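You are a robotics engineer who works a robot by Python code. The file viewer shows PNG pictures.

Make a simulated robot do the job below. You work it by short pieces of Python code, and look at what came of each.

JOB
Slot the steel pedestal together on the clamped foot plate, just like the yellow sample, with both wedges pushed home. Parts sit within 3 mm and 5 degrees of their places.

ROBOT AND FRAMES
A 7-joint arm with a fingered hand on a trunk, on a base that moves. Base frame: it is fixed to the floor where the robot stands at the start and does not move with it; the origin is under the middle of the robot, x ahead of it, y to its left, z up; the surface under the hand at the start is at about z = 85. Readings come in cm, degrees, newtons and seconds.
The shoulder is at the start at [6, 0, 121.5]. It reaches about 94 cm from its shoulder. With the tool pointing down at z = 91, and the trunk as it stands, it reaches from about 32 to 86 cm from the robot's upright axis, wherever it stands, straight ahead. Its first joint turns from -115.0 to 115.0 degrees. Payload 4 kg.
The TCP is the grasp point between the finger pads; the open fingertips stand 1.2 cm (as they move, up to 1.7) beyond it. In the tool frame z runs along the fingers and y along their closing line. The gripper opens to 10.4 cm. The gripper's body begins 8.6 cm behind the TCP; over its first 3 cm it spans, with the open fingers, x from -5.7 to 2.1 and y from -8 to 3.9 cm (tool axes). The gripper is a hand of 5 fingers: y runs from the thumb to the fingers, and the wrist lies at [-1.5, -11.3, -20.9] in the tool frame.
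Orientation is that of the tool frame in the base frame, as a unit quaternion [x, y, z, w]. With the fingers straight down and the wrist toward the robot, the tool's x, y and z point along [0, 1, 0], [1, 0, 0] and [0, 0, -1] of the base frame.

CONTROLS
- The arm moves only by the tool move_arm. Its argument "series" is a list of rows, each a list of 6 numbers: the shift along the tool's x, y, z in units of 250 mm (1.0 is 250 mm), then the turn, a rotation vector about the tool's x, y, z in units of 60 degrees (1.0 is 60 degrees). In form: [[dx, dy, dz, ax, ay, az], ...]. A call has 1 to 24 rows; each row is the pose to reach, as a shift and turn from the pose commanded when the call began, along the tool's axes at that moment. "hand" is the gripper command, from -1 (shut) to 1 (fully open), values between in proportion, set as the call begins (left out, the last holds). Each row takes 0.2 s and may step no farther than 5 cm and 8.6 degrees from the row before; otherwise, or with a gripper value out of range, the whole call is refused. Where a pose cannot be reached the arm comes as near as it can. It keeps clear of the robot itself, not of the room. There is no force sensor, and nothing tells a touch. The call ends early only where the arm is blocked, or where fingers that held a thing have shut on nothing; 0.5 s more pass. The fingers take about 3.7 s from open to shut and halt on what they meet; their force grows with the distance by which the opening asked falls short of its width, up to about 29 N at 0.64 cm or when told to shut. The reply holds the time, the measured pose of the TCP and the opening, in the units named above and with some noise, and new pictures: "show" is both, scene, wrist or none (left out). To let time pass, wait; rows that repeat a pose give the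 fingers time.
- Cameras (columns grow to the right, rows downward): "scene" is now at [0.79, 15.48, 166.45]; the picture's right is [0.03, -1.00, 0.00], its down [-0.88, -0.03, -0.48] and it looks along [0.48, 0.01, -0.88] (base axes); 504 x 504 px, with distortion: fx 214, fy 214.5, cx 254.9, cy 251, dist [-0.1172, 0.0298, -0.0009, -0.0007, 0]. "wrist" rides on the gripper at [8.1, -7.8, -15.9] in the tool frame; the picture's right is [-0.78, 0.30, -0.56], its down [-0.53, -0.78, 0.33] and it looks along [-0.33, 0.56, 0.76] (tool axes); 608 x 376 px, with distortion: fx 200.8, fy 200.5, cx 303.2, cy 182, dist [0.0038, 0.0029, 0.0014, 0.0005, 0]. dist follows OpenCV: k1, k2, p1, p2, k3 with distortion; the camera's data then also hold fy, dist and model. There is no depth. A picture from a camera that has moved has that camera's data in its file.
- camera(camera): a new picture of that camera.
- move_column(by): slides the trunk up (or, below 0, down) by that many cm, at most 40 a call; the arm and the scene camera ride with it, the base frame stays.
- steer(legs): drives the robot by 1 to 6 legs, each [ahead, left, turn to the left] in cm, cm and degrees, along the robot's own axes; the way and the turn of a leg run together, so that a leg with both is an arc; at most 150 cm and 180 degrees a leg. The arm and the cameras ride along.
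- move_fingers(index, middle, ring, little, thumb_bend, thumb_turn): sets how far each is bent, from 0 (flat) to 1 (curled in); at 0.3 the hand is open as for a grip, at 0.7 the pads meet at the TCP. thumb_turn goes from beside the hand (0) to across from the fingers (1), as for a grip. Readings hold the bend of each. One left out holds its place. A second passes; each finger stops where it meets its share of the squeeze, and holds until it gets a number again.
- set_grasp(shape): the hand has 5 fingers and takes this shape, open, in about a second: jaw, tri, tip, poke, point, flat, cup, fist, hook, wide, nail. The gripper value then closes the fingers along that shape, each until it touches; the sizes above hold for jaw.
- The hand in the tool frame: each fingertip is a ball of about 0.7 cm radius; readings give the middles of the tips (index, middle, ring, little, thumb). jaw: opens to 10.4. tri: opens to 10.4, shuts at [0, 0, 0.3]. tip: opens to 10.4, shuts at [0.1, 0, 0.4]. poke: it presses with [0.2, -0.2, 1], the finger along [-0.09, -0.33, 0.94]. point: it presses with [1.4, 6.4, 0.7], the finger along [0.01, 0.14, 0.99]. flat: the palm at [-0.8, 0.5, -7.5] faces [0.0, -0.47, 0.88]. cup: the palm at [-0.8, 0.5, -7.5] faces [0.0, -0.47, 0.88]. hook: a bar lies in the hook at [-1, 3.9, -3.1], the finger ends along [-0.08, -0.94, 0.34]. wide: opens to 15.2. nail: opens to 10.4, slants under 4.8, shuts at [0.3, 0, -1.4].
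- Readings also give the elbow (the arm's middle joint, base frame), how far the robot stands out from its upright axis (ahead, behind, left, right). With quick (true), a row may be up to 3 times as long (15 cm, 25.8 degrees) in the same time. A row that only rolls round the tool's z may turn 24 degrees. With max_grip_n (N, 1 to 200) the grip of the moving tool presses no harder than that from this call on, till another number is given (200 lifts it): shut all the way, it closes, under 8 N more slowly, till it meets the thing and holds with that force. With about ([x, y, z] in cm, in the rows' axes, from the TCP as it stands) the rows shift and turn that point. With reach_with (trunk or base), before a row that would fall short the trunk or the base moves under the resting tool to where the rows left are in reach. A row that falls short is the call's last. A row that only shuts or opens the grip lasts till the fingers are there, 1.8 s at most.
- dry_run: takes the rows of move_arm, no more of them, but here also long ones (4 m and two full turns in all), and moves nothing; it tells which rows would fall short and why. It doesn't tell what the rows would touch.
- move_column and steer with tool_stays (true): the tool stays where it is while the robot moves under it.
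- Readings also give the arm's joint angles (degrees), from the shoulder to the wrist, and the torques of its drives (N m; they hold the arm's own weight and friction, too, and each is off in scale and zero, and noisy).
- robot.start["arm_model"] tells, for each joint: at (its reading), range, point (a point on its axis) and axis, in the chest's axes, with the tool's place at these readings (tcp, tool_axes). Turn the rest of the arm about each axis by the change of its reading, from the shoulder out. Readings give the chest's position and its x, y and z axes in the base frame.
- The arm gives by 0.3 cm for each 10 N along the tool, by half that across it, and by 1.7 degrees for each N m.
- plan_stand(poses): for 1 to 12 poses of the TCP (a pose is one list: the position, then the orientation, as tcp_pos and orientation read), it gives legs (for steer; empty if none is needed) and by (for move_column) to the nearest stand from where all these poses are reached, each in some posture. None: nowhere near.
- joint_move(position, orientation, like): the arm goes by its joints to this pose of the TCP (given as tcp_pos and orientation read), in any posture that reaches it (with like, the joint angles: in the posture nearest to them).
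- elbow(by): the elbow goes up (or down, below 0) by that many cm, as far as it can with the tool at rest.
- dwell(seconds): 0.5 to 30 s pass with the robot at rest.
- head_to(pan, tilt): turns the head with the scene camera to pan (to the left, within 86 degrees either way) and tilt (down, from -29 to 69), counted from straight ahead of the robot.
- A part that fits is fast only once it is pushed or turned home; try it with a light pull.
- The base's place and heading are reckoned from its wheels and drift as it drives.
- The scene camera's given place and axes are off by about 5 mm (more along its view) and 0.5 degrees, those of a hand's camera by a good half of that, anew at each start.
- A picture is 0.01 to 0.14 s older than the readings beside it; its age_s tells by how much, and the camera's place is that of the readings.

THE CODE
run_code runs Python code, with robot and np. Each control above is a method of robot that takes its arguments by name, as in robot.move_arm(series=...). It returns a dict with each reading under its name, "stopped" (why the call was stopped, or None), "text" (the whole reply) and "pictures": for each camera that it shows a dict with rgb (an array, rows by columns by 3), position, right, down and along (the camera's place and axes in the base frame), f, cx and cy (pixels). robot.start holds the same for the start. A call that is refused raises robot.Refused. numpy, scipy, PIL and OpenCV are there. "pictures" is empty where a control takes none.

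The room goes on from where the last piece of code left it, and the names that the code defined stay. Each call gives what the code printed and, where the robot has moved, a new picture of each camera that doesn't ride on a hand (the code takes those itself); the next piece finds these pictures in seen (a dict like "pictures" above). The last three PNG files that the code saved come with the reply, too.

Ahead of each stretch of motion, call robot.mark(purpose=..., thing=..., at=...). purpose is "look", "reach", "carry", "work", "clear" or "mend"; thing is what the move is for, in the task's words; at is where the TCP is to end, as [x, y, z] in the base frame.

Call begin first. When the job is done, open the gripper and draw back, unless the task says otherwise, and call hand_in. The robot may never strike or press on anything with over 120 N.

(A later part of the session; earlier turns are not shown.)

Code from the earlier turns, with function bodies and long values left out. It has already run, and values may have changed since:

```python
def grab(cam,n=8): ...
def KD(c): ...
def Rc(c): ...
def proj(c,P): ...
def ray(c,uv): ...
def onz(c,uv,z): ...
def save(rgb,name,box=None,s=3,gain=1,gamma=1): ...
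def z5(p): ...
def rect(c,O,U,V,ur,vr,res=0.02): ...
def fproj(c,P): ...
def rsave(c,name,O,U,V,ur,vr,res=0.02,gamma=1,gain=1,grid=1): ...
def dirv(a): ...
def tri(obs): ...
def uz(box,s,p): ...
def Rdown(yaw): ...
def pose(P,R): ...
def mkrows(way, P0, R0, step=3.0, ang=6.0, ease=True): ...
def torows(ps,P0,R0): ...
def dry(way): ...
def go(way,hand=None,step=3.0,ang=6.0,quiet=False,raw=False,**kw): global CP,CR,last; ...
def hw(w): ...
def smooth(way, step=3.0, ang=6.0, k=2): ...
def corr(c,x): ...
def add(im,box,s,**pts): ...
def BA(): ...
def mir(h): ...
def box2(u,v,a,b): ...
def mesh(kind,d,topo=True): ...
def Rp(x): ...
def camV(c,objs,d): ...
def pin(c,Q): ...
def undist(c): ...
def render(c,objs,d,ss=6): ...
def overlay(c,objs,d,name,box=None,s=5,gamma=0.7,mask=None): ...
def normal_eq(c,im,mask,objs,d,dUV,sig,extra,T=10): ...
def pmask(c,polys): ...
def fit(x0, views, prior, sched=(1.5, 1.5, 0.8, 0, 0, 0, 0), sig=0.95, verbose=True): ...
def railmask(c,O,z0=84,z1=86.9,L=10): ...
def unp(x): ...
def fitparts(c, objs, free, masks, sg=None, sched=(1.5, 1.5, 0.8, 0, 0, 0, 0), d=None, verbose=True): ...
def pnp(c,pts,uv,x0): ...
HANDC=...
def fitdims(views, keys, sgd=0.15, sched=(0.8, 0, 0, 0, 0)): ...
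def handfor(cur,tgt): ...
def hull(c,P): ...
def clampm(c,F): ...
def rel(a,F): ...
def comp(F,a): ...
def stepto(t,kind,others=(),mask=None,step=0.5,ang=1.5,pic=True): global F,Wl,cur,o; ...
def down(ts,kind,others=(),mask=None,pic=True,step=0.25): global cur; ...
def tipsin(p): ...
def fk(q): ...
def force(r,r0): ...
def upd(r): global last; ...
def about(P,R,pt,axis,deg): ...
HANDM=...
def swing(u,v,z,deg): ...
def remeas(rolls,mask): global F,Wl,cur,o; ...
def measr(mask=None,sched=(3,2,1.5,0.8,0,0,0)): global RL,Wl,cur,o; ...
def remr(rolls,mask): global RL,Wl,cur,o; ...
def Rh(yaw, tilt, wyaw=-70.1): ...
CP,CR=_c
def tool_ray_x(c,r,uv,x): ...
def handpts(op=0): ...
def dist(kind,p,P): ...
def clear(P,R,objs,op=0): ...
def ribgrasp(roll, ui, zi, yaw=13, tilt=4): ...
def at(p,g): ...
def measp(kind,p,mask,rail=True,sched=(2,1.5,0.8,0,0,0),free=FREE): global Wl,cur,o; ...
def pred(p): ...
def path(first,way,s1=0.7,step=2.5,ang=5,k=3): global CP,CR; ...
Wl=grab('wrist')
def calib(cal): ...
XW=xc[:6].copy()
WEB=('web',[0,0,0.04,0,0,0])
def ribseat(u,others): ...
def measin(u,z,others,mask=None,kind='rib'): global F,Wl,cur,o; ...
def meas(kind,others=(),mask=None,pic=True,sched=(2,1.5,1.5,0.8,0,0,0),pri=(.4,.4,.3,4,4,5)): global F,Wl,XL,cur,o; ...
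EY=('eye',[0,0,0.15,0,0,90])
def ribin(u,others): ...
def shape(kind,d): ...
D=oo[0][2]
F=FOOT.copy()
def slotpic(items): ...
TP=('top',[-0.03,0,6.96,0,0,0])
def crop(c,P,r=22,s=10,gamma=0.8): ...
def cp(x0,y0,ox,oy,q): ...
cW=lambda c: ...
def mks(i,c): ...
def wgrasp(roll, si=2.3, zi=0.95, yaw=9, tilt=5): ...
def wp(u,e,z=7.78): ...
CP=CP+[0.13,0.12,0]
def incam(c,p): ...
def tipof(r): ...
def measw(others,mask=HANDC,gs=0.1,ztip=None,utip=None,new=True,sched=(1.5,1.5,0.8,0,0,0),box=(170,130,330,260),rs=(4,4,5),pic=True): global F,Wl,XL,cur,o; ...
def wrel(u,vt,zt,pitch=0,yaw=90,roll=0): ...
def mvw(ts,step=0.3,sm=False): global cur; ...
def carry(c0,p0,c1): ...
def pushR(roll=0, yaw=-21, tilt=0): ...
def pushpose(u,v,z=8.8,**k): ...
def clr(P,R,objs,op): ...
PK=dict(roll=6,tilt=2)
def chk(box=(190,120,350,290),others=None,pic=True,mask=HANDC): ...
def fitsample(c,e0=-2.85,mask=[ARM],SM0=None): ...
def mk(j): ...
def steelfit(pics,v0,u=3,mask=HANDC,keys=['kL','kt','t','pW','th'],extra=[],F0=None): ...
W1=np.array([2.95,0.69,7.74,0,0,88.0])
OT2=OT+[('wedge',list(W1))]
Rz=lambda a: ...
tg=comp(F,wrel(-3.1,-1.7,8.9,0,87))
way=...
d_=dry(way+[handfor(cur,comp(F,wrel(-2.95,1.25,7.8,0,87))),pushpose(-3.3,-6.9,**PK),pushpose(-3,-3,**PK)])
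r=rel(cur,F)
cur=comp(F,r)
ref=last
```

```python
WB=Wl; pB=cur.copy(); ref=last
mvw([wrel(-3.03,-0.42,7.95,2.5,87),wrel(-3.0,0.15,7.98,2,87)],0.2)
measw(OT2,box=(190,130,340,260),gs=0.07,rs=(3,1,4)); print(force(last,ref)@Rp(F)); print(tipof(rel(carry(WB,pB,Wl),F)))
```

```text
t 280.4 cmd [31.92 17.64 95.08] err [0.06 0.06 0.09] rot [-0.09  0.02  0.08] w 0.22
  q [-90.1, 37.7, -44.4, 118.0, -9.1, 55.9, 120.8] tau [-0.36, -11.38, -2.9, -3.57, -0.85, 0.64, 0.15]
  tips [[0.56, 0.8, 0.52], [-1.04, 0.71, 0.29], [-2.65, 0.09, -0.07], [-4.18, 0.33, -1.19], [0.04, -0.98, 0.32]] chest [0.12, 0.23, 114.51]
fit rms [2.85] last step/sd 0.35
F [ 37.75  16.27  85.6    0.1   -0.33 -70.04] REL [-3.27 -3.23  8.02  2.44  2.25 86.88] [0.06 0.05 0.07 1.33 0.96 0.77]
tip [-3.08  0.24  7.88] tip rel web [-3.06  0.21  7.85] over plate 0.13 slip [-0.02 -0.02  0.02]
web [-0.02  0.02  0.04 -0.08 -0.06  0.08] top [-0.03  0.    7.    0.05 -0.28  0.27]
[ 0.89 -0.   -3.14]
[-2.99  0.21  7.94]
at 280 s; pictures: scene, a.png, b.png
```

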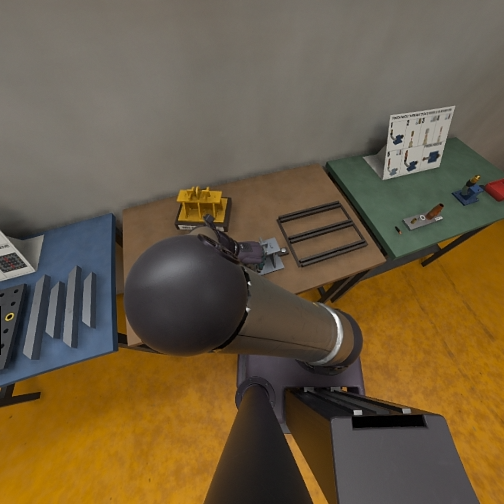

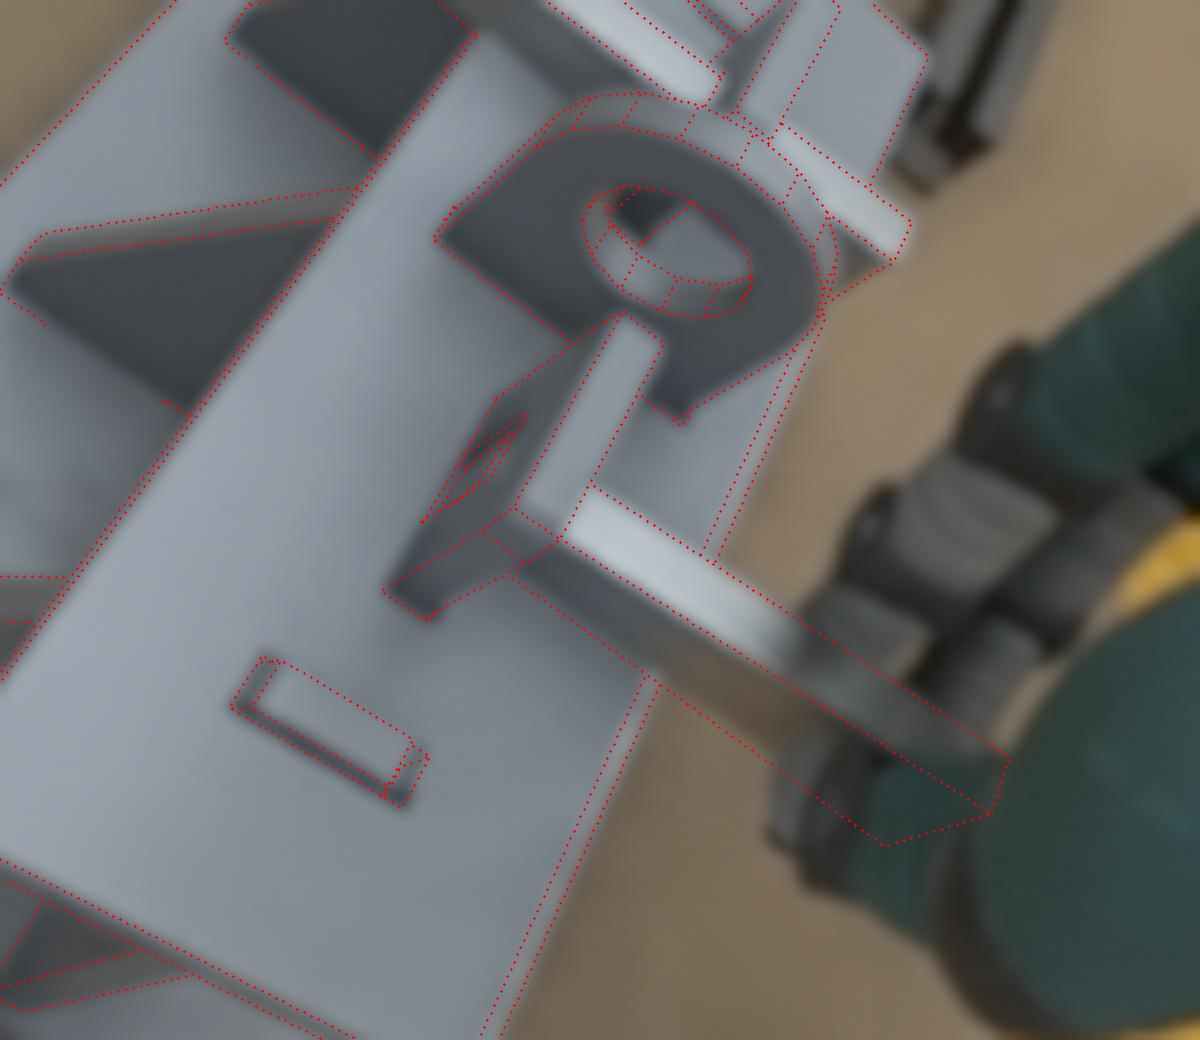

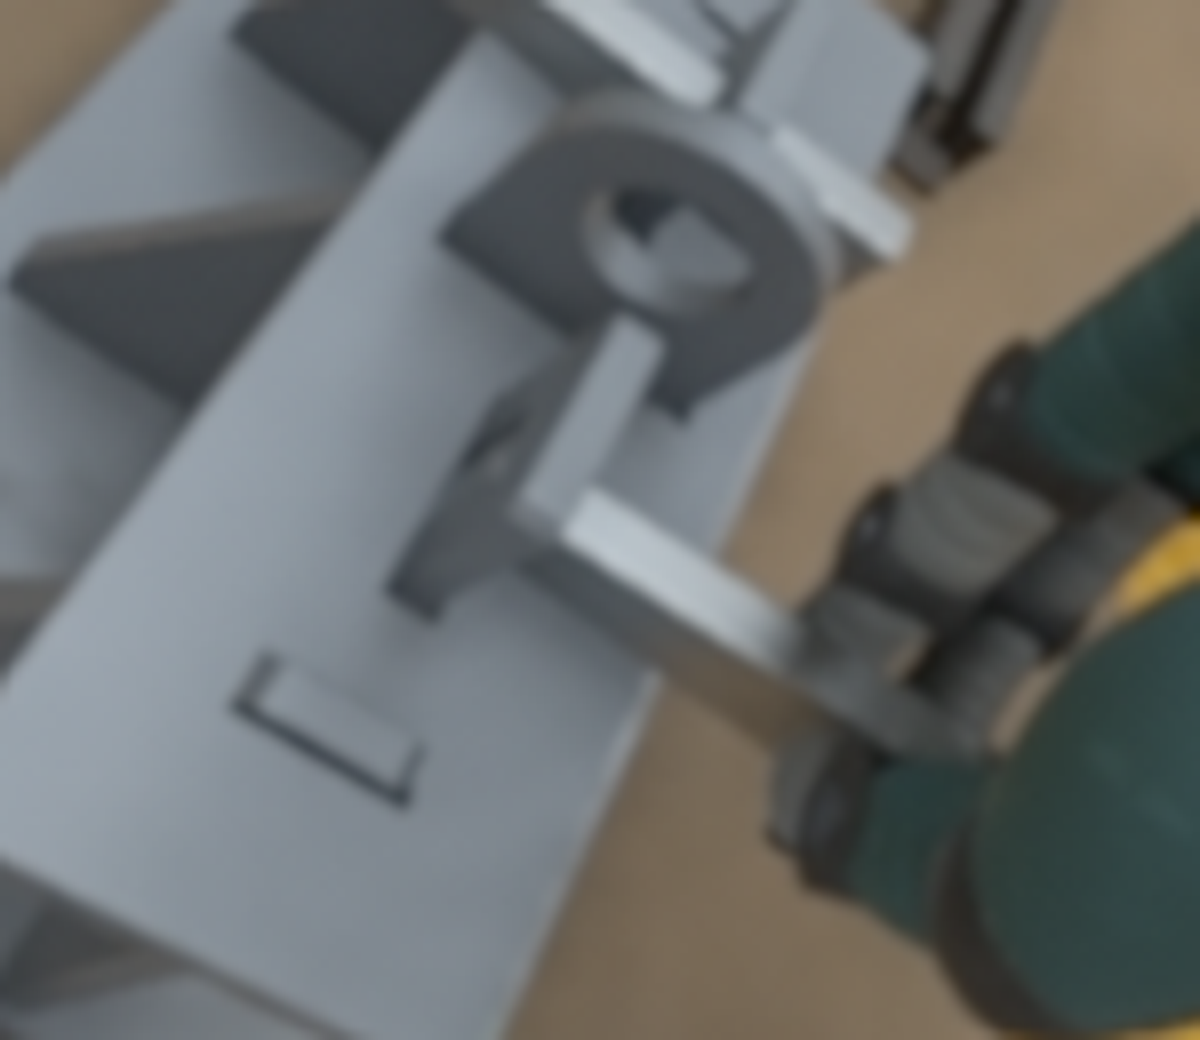

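```python
t=wrel(-2.96,1.4,7.8,0,87); P,R=handfor(cur,comp(F,t))
c0,c1=clr(P,R,[WEB,EY,TP],0),clr(P,R,[WEB,EY,TP],1.6); print(c0,c1)
if min(c1.values())>0.15:
    mvw([wrel(-3.0,0.8,7.92,1,87),t],0.25,True)
    measw(OT2,box=(190,130,340,260),gs=0.07,rs=(3,1,4)); print(force(last,ref)@Rp(F))
```

```text
{'web0': 1.9, 'eye1': 0.34, 'top2': 0.49} {'web0': 2.13, 'eye1': 0.26, 'top2': 0.54}
t 282.2 cmd [32.99 17.95 94.8 ] err [-0.1   0.02  0.26] rot [-0.19 -0.03 -0.06] w 0.14
  q [-91.0, 40.3, -44.9, 116.6, -10.0, 55.8, 122.9] tau [0.36, -11.88, -2.81, -3.52, -0.72, 0.3, 0.17]
  tips [[0.69, 0.64, 0.42], [-1.04, 0.71, 0.49], [-2.65, 0.09, -0.07], [-4.18, 0.33, -1.19], [0.1, -1.04, 0.32]] chest [0.09, 0.23, 114.51]
fit rms [2.95] last step/sd 0.30
F [ 37.76  16.32  85.7    0.1   -0.2  -69.97] REL [-3.14 -2.16  7.89 -0.43  0.06 86.57] [0.06 0.04 0.07 1.27 0.91 0.68]
tip [-2.94  1.31  7.88] tip rel web [-2.91  1.3   7.84] over plate 0.11 slip [-0.02 -0.02  0.  ]
web [-0.02  0.    0.05 -0.12 -0.01  0.15] top [-0.03 -0.01  7.02  0.01 -0.22  0.24]
[ 0.54 -1.01 -0.51]
at 282 s; pictures: scene, a.png, b.png
```

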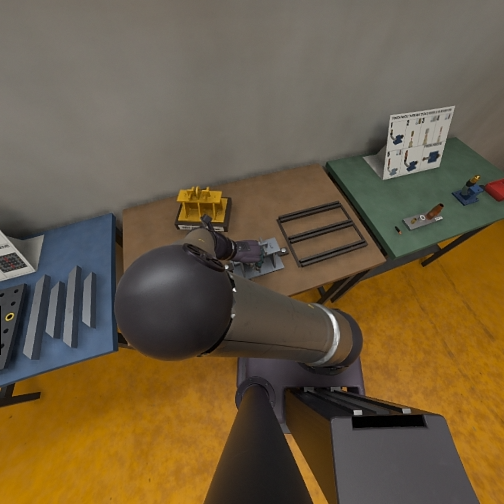

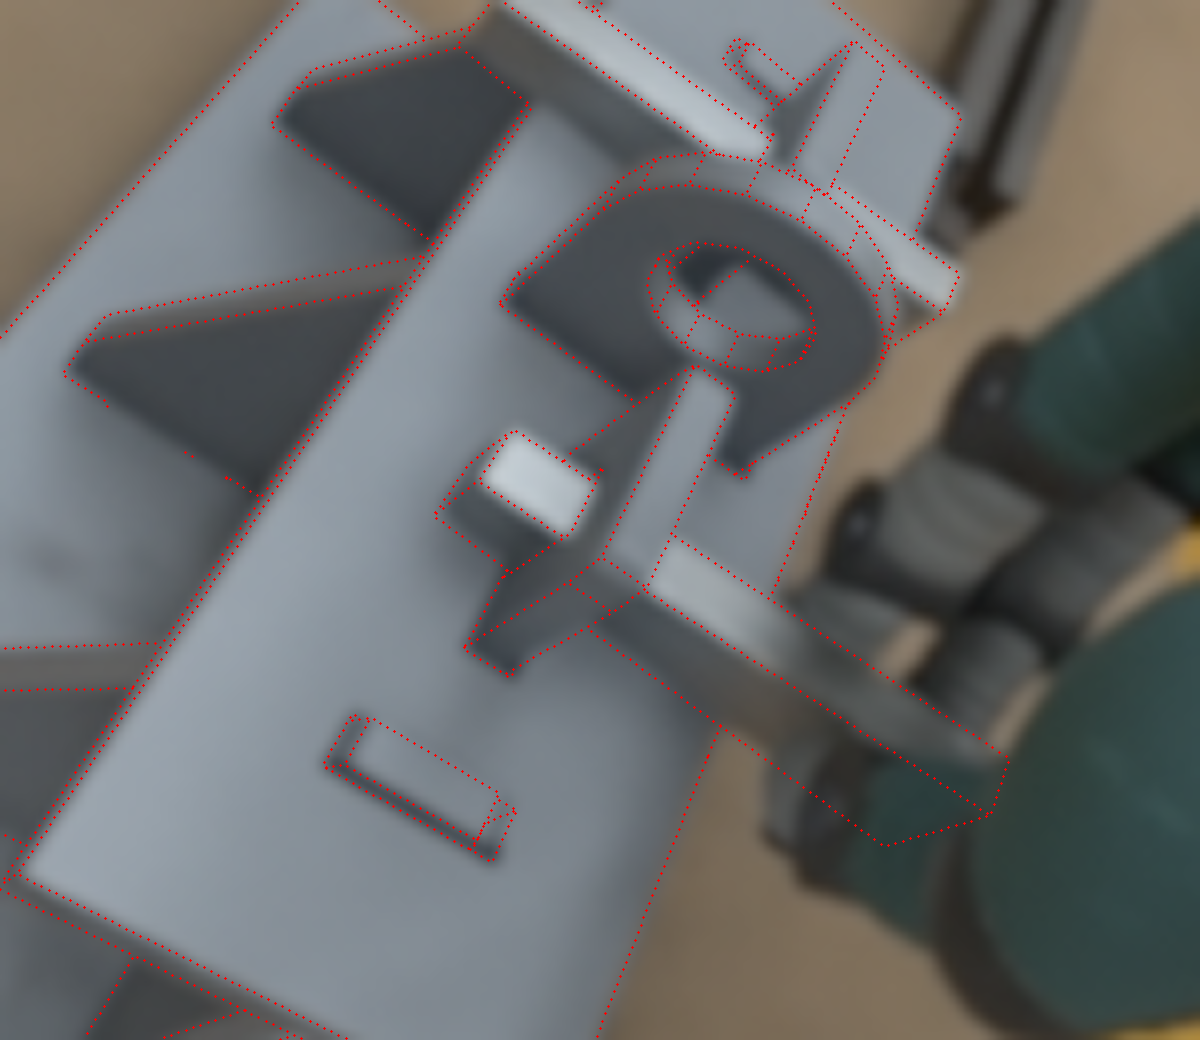

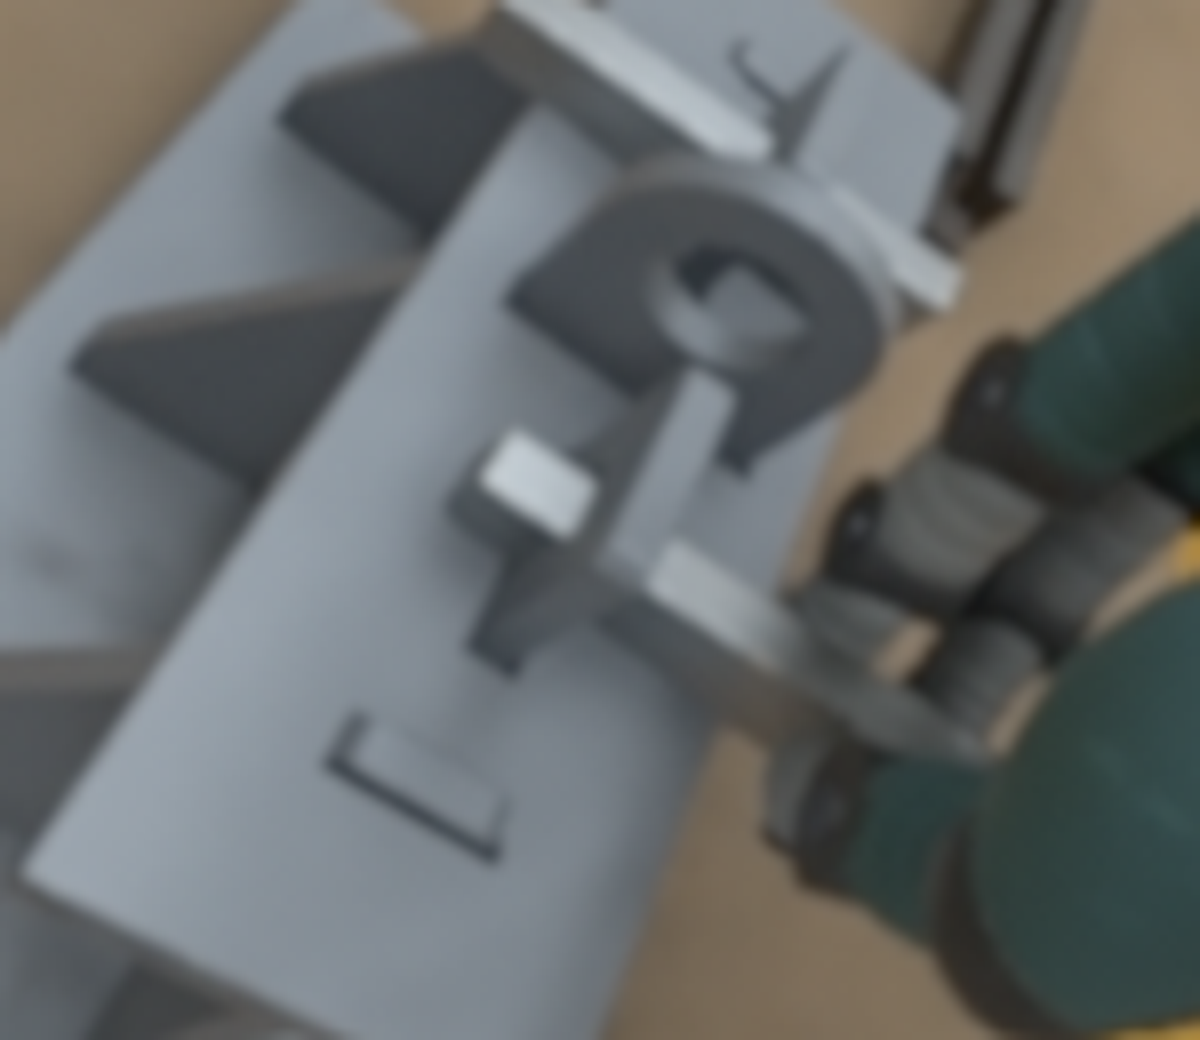

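```python
PL=dict(roll=3,tilt=-2)
V=np.r_[Rp(F)[:,1]]; U=np.r_[Rp(F)[:,0]]
W2=rel(cur,F); W2[2]=7.77
P,R=pushpose(-3.15,-2.7,8.85,**PL); print(clr(P,R,[WEB,EY,TP,('wedge',W1)],0))
robot.mark(purpose='clear',thing='second wedge',at=[float(x) for x in CP])
go([(CP+[0,0,-0.06],CR)]*3,raw=True,hand=hw(1.7))
measw(OT2,mask=HANDM,gs=2,ztip=0,rs=(1,1,5),box=(190,130,340,260)); print(tipsin(F)); W2=rel(cur,F)
ue=(W2[:3]-Rp(W2)@[D['kL'],0,0]); print('thick end',ue)
way=[(CP-1.6*V-0.05*U,CR),pushpose(ue[0]-0.15,-6.9,8.85,**PL)]
for p,r in smooth(way,0.8,6): print(clr(p,r,[('wedge',W2),EY],1.55))
```

```text
{'web0': 1.19, 'eye1': 0.56, 'top2': 0.4, 'wedge3': 2.39}
t 283.6 cmd [32.99 17.95 94.74] err [-0.02  0.06  0.06] rot [-0.19 -0.03 -0.06] w 1.84
  q [-90.8, 40.6, -44.8, 116.5, -9.9, 55.6, 122.9] tau [0.31, -12.27, -2.67, -2.68, -0.76, 0.67, 0.13]
  tips [[0.54, 1.62, 0.45], [-1.1, 1.66, 0.38], [-2.68, 1.65, 0.06], [-4.22, 1.8, -1.22], [0.06, -1.68, 0.25]] chest [0.12, 0.24, 114.51]
fit rms [2.92] last step/sd 0.18
F [ 37.84  16.35  85.68   0.11  -0.29 -70.05] REL [-3.13 -2.08  7.79 -0.72  0.13 87.87] [0.05 0.03 0.07 0.79 0.95 0.68]
tip [-3.    1.4   7.78] tip rel web [-2.97  1.39  7.75] over plate 0.01 slip [ 0.06 -0.06 -0.02]
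web [-0.02  0.    0.03 -0.09 -0.03  0.13] top [-0.03 -0.01  7.01 -0.04 -0.24  0.24]
[[-1.54 -3.43  8.81]
 [-1.47 -5.06  8.96]
 [-1.46 -6.62  9.35]
 [-1.38 -8.1  10.71]
 [-4.83 -3.99  8.76]]
thick end [-3.26 -5.56  7.8 ]
{'wedge0': 0.17, 'eye1': 0.51}
{'wedge0': 0.18, 'eye1': 0.86}
{'wedge0': 0.36, 'eye1': 1.38}
{'wedge0': 0.42, 'eye1': 1.98}
{'wedge0': 0.45, 'eye1': 2.66}
{'wedge0': 0.51, 'eye1': 3.28}
{'wedge0': 0.71, 'eye1': 3.77}
{'wedge0': 0.8, 'eye1': 4.1}
{'wedge0': 0.85, 'eye1': 4.27}
at 284 s; pictures: scene, a.png, b.png
```

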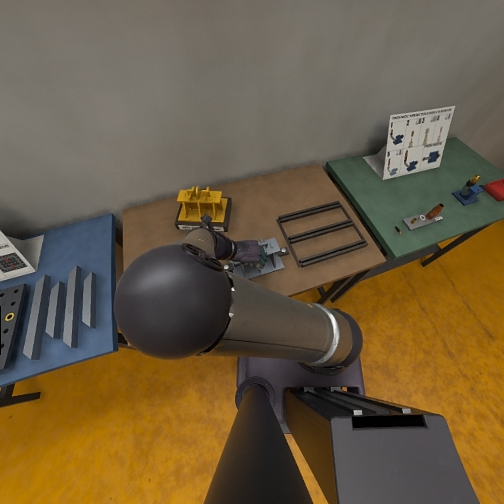

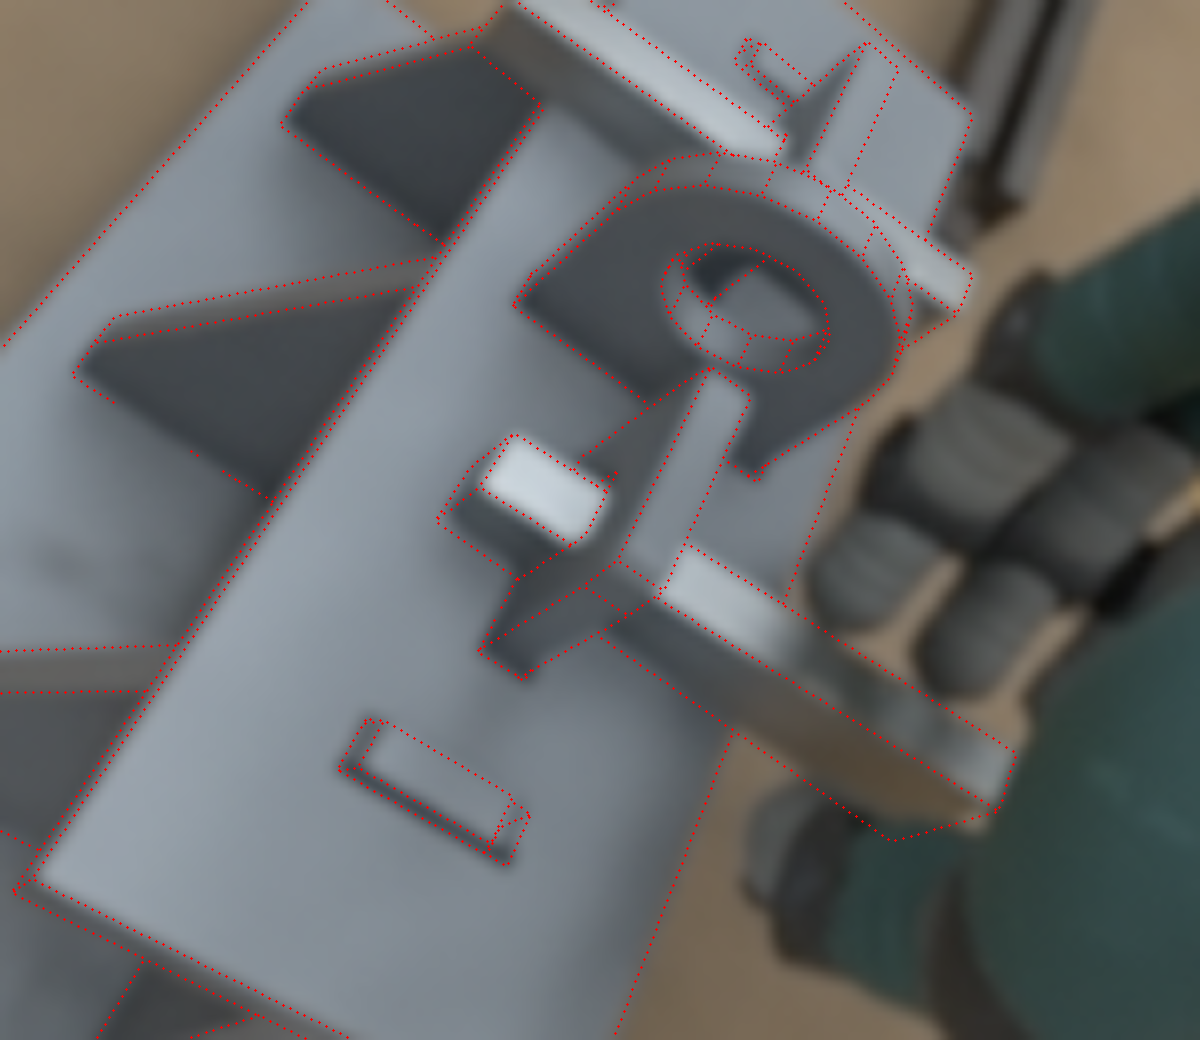

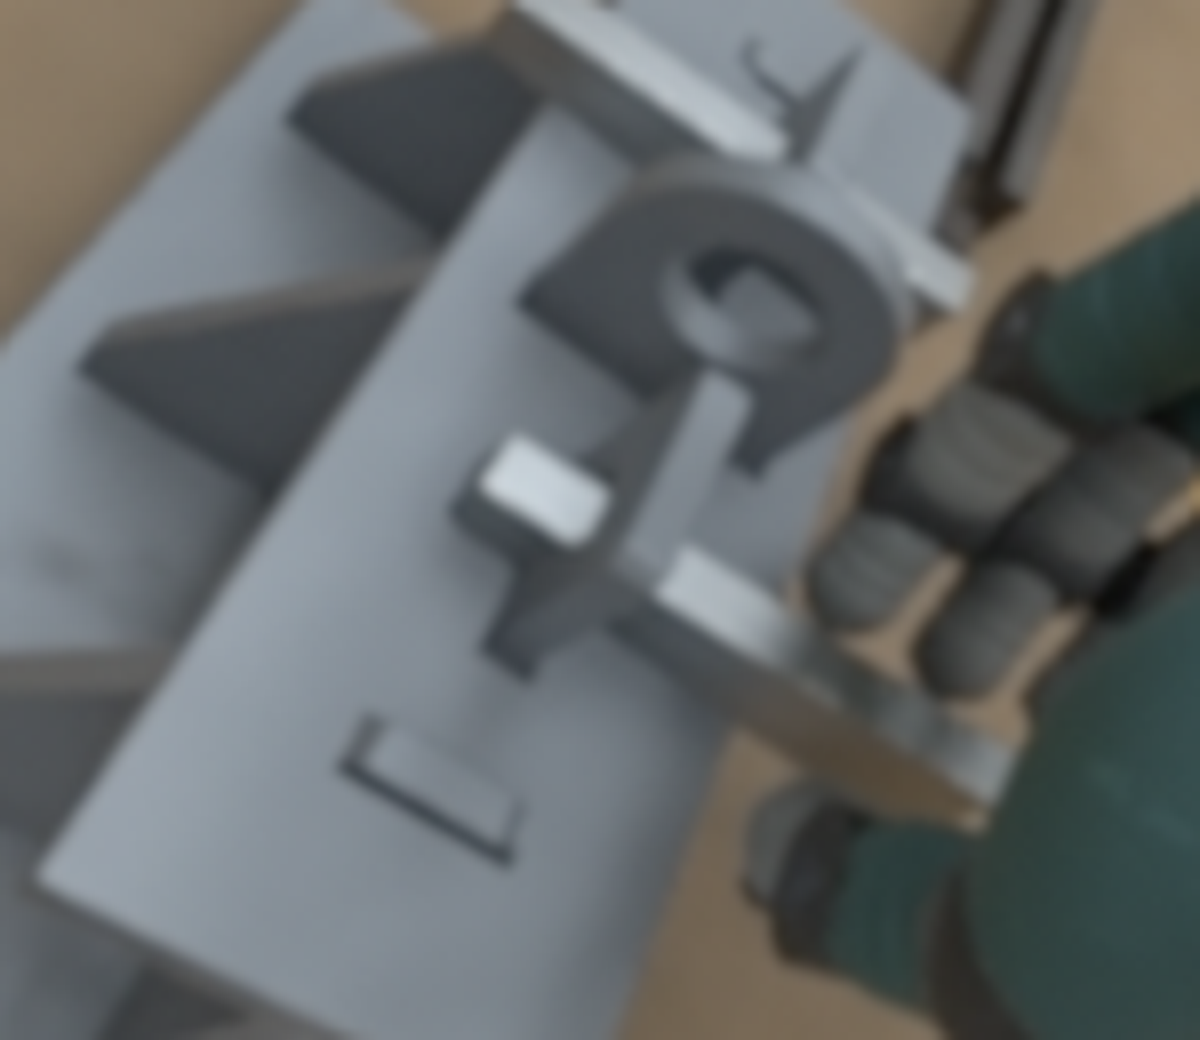

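```python
PL=dict(roll=3,tilt=-2,yaw=-18)
way=[(CP-1.6*V-0.05*U,CR),pushpose(-3.5,-6.85,8.85,**PL)]
print(min(clr(p,r,[('wedge',W2)],1.55)['wedge0'] for p,r in smooth(way,0.8,6)), clr(*pushpose(-3.28,-2.8,8.85,**PL),[WEB,EY,TP],0))
robot.mark(purpose='reach',thing='thick end of the second wedge',at=[float(x) for x in way[-1][0]])
go(smooth(way,0.8,6),raw=True,quiet=True)
robot.mark(purpose='work',thing='push the second wedge home',at=[float(x) for x in pushpose(-3.28,-3.0,8.85,**PL)[0]])
pre=[(CP,CR)]*2+[pushpose(-3.52,-6.75,8.85,**PL),pushpose(-3.54,-6.6,8.85,**PL),pushpose(-3.55,-6.35,8.85,**PL)]
go(pre+mkrows([pushpose(-3.35,-5.0,8.85,**PL),pushpose(-3.28,-3.9,8.85,**PL)],*pre[-1],0.3,2),raw=True,hand=-1)
ref=last; cur=comp(F,wrel(-3,3.8,7.75,0,90)); chk(others=OT2,box=(180,100,350,270)); print(tipsin(F))
```

```text
0.17 {'web0': 1.44, 'eye1': 0.59, 'top2': 0.4}
t 289.8 cmd [32.7  18.08 94.83] err [ 0.08  0.09 -0.06] rot [-0.12  0.05  0.17] w 0.02
  q [-89.5, 41.1, -46.9, 114.9, -0.7, 59.6, 133.7] tau [0.63, -12.13, -2.39, -3.27, -0.75, 0.71, 0.04]
  tips [[0.45, 0.5, 0.36], [-1.19, 0.18, 0.34], [-2.7, 0.43, 0.12], [-4.2, 0.65, -1.19], [-0.05, -0.5, 0.18]] chest [0.12, 0.24, 114.51]
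fit rms [3.45] last step/sd 0.23
F [ 37.8   16.23  85.61   0.08  -0.41 -70.1 ] REL [-3.06  0.4   7.71  0.77 -0.76 92.5 ] [0.03 0.03 0.06 0.72 0.79 0.3 ]
tip [-3.21  3.88  7.76] tip rel web [-3.18  3.88  7.73] over plate 0.01 slip [-2.29 -1.16 -0.86]
web [-0.01 -0.02  0.05 -0.24 -0.08  0.2 ] top [-0.05 -0.02  7.   -0.02 -0.31  0.3 ]
F(u,v,z) [0. 0. 0.]
[[-2.84 -3.75  8.87]
 [-3.65 -5.22  8.79]
 [-3.88 -6.74  8.93]
 [-4.17 -8.3  10.15]
 [-3.95 -3.93  9.01]]
at 290 s; pictures: scene, a.png, b.png
```

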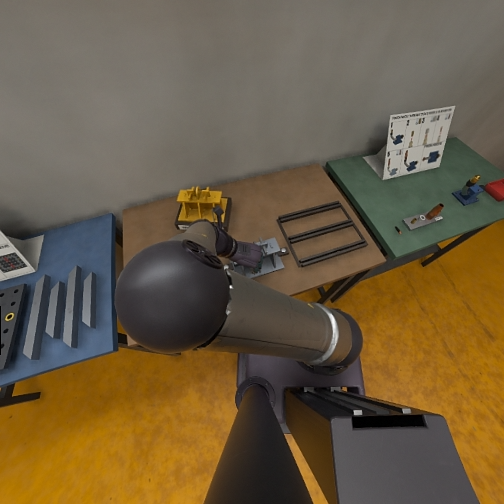

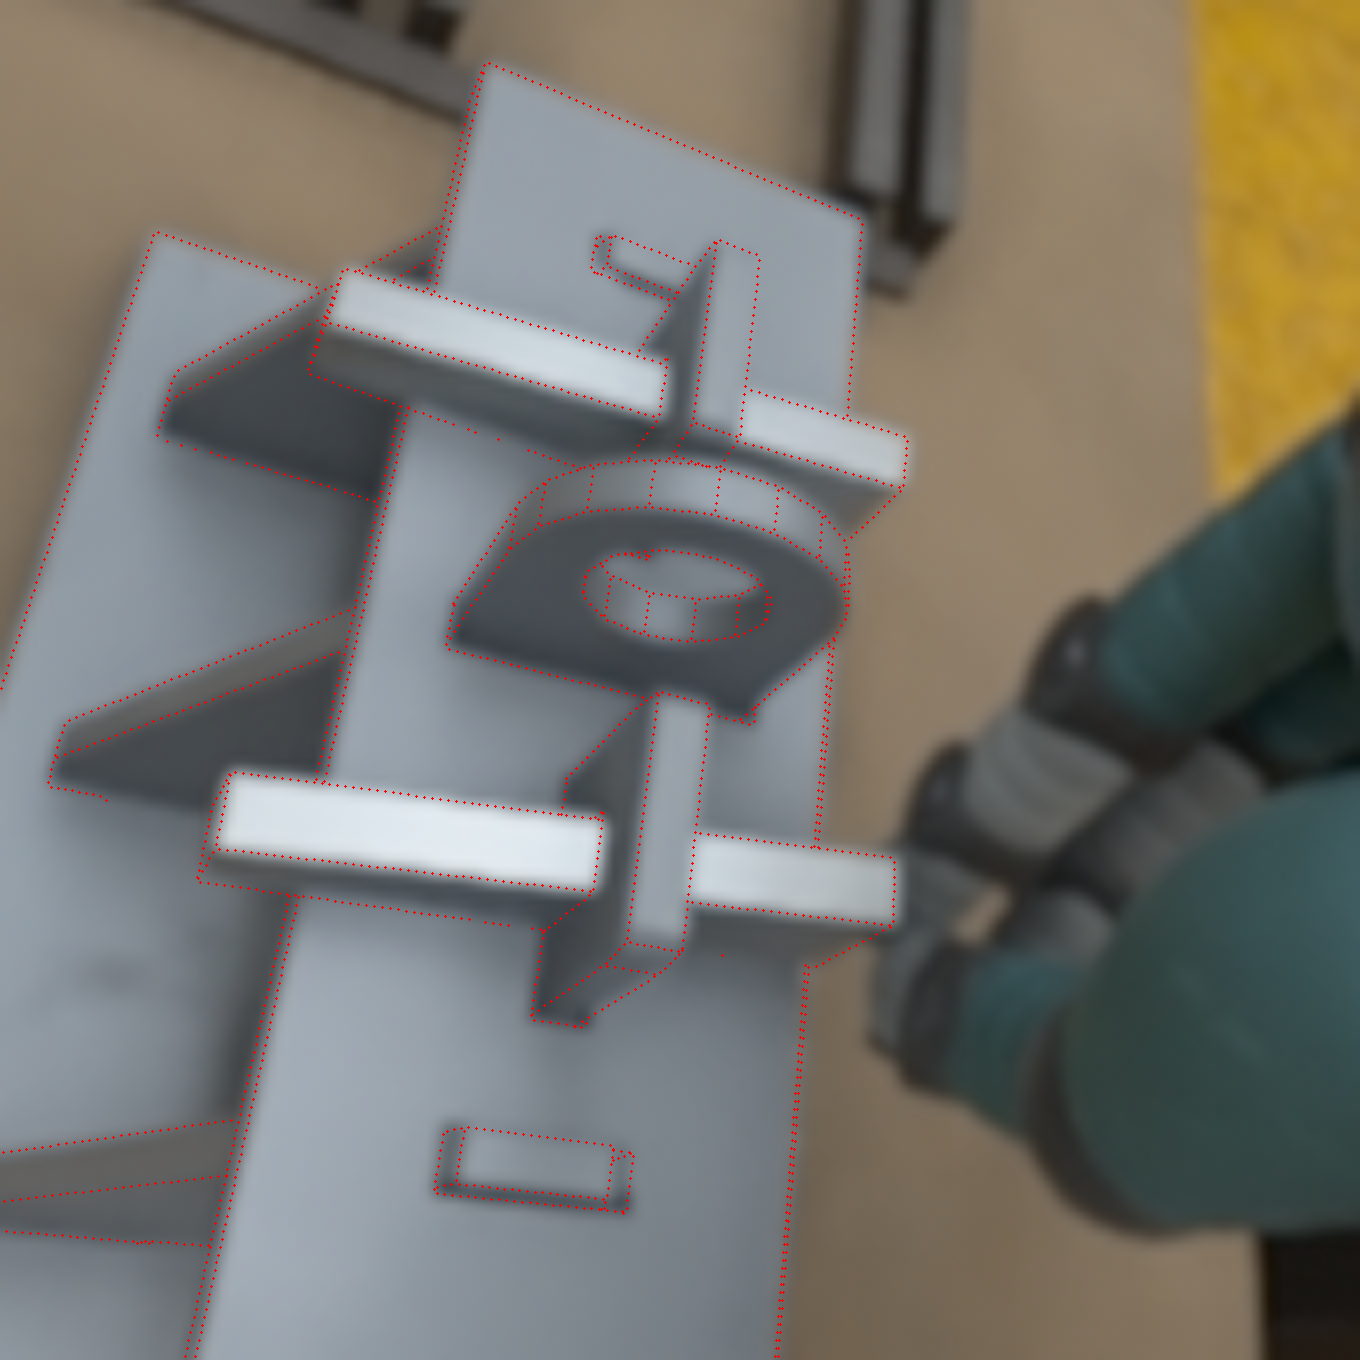

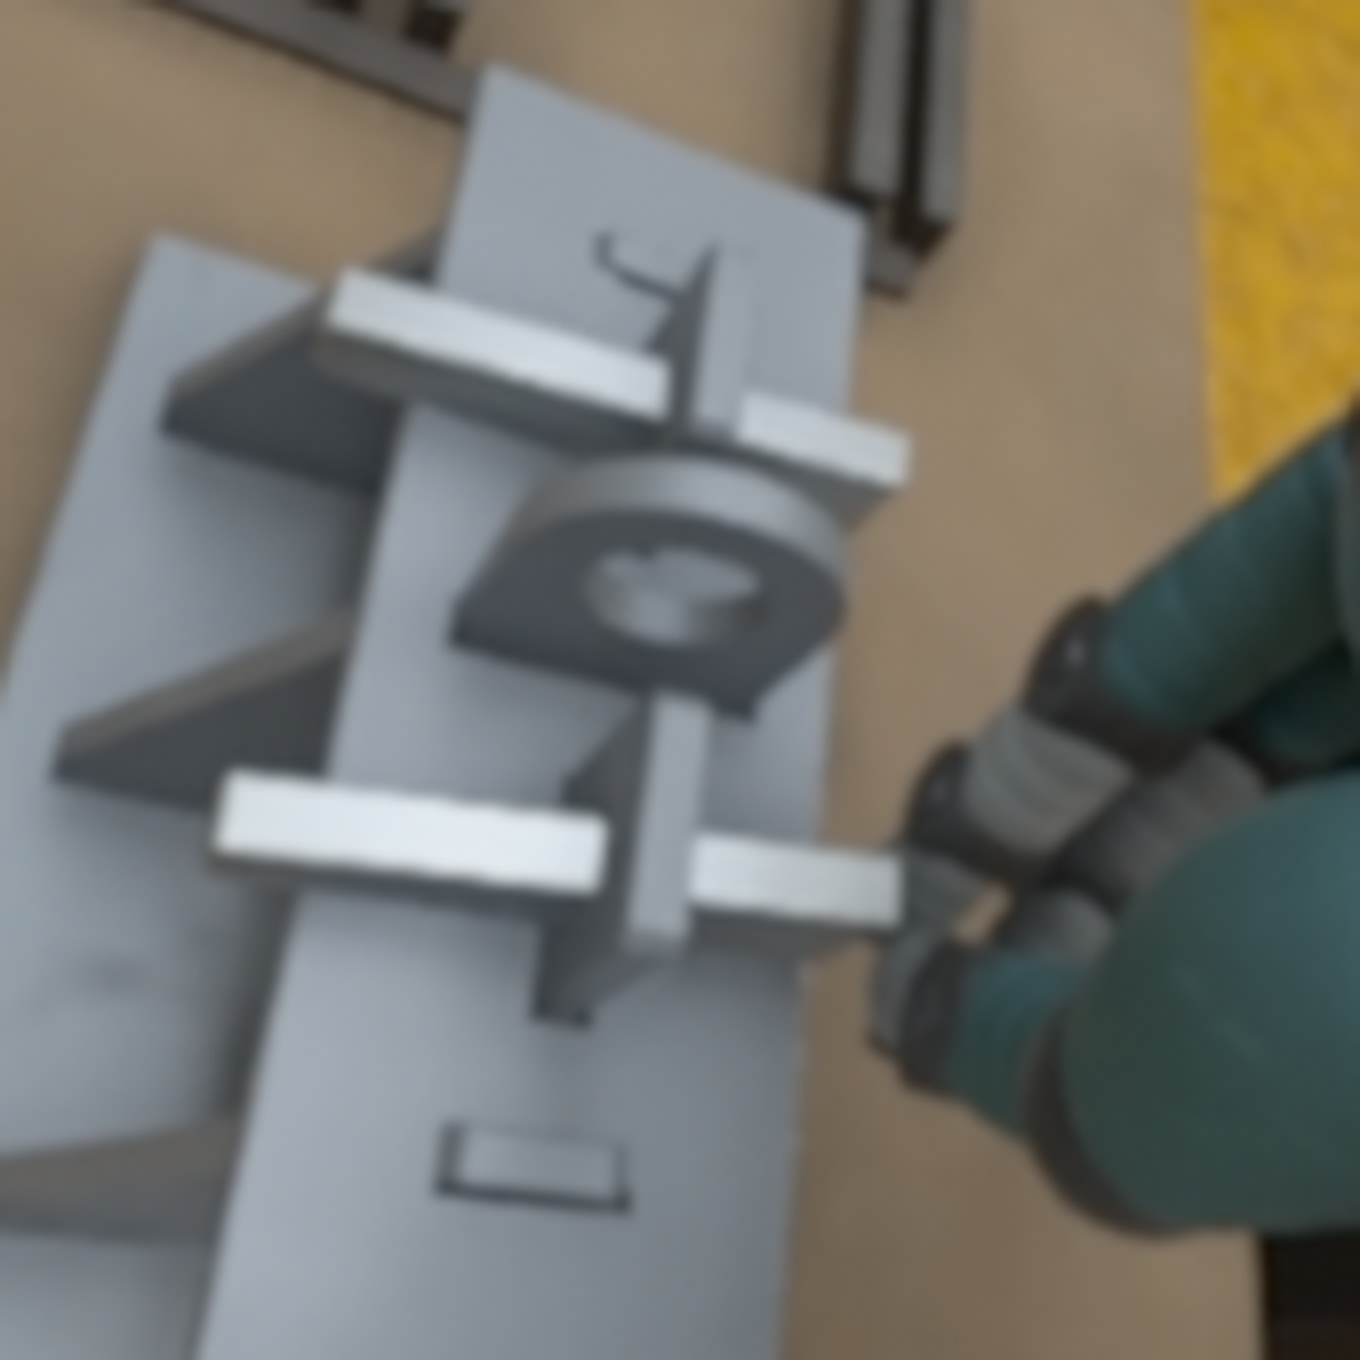

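```python
P0=CP.copy()
go([(P0+du*U+dv*V,CR) for du,dv in [(-0.08,0.07),(-0.15,0.16),(-0.16,0.3),(-0.16,0.45),(-0.16,0.6),(-0.16,0.75)]],raw=True)
cur=comp(F,wrel(-3,4.15,7.75,0,90)); chk(others=OT2,box=(180,100,350,270)); print(tipsin(F))
```

```text
t 291.2 cmd [33.35 18.49 94.83] err [-0.16 -0.09 -0.05] rot [-0.12  0.05  0.17] w 0.02
  q [-88.8, 41.7, -46.7, 113.8, -0.5, 60.1, 133.2] tau [0.82, -13.24, -3.81, -4.74, -1.15, -0.06, 0.18]
  tips [[0.45, 0.5, 0.36], [-1.19, 0.18, 0.34], [-2.7, 0.43, 0.12], [-4.2, 0.65, -1.19], [-0.01, -0.55, 0.16]] chest [0.07, 0.22, 114.51]
fit rms [3.61] last step/sd 0.12
F [ 37.84  16.17  85.55  -0.21  -0.44 -70.02] REL [-3.04  0.7   7.74  0.2  -0.32 91.16] [0.03 0.02 0.05 0.65 0.6  0.25]
tip [-3.11  4.18  7.76] tip rel web [-3.09  4.12  7.77] over plate 0.01 slip [-2.12 -1.2  -0.79]
web [-0.    0.    0.03 -0.5  -0.01  0.22] top [-0.04  0.02  7.    0.04 -0.27  0.25]
F(u,v,z) [-0.08 -3.91 -1.59]
[[-2.99 -3.35  8.91]
 [-3.79 -4.81  8.83]
 [-4.03 -6.33  8.96]
 [-4.32 -7.9  10.18]
 [-4.13 -3.47  9.07]]
at 291 s; pictures: scene, a.png, b.png
```

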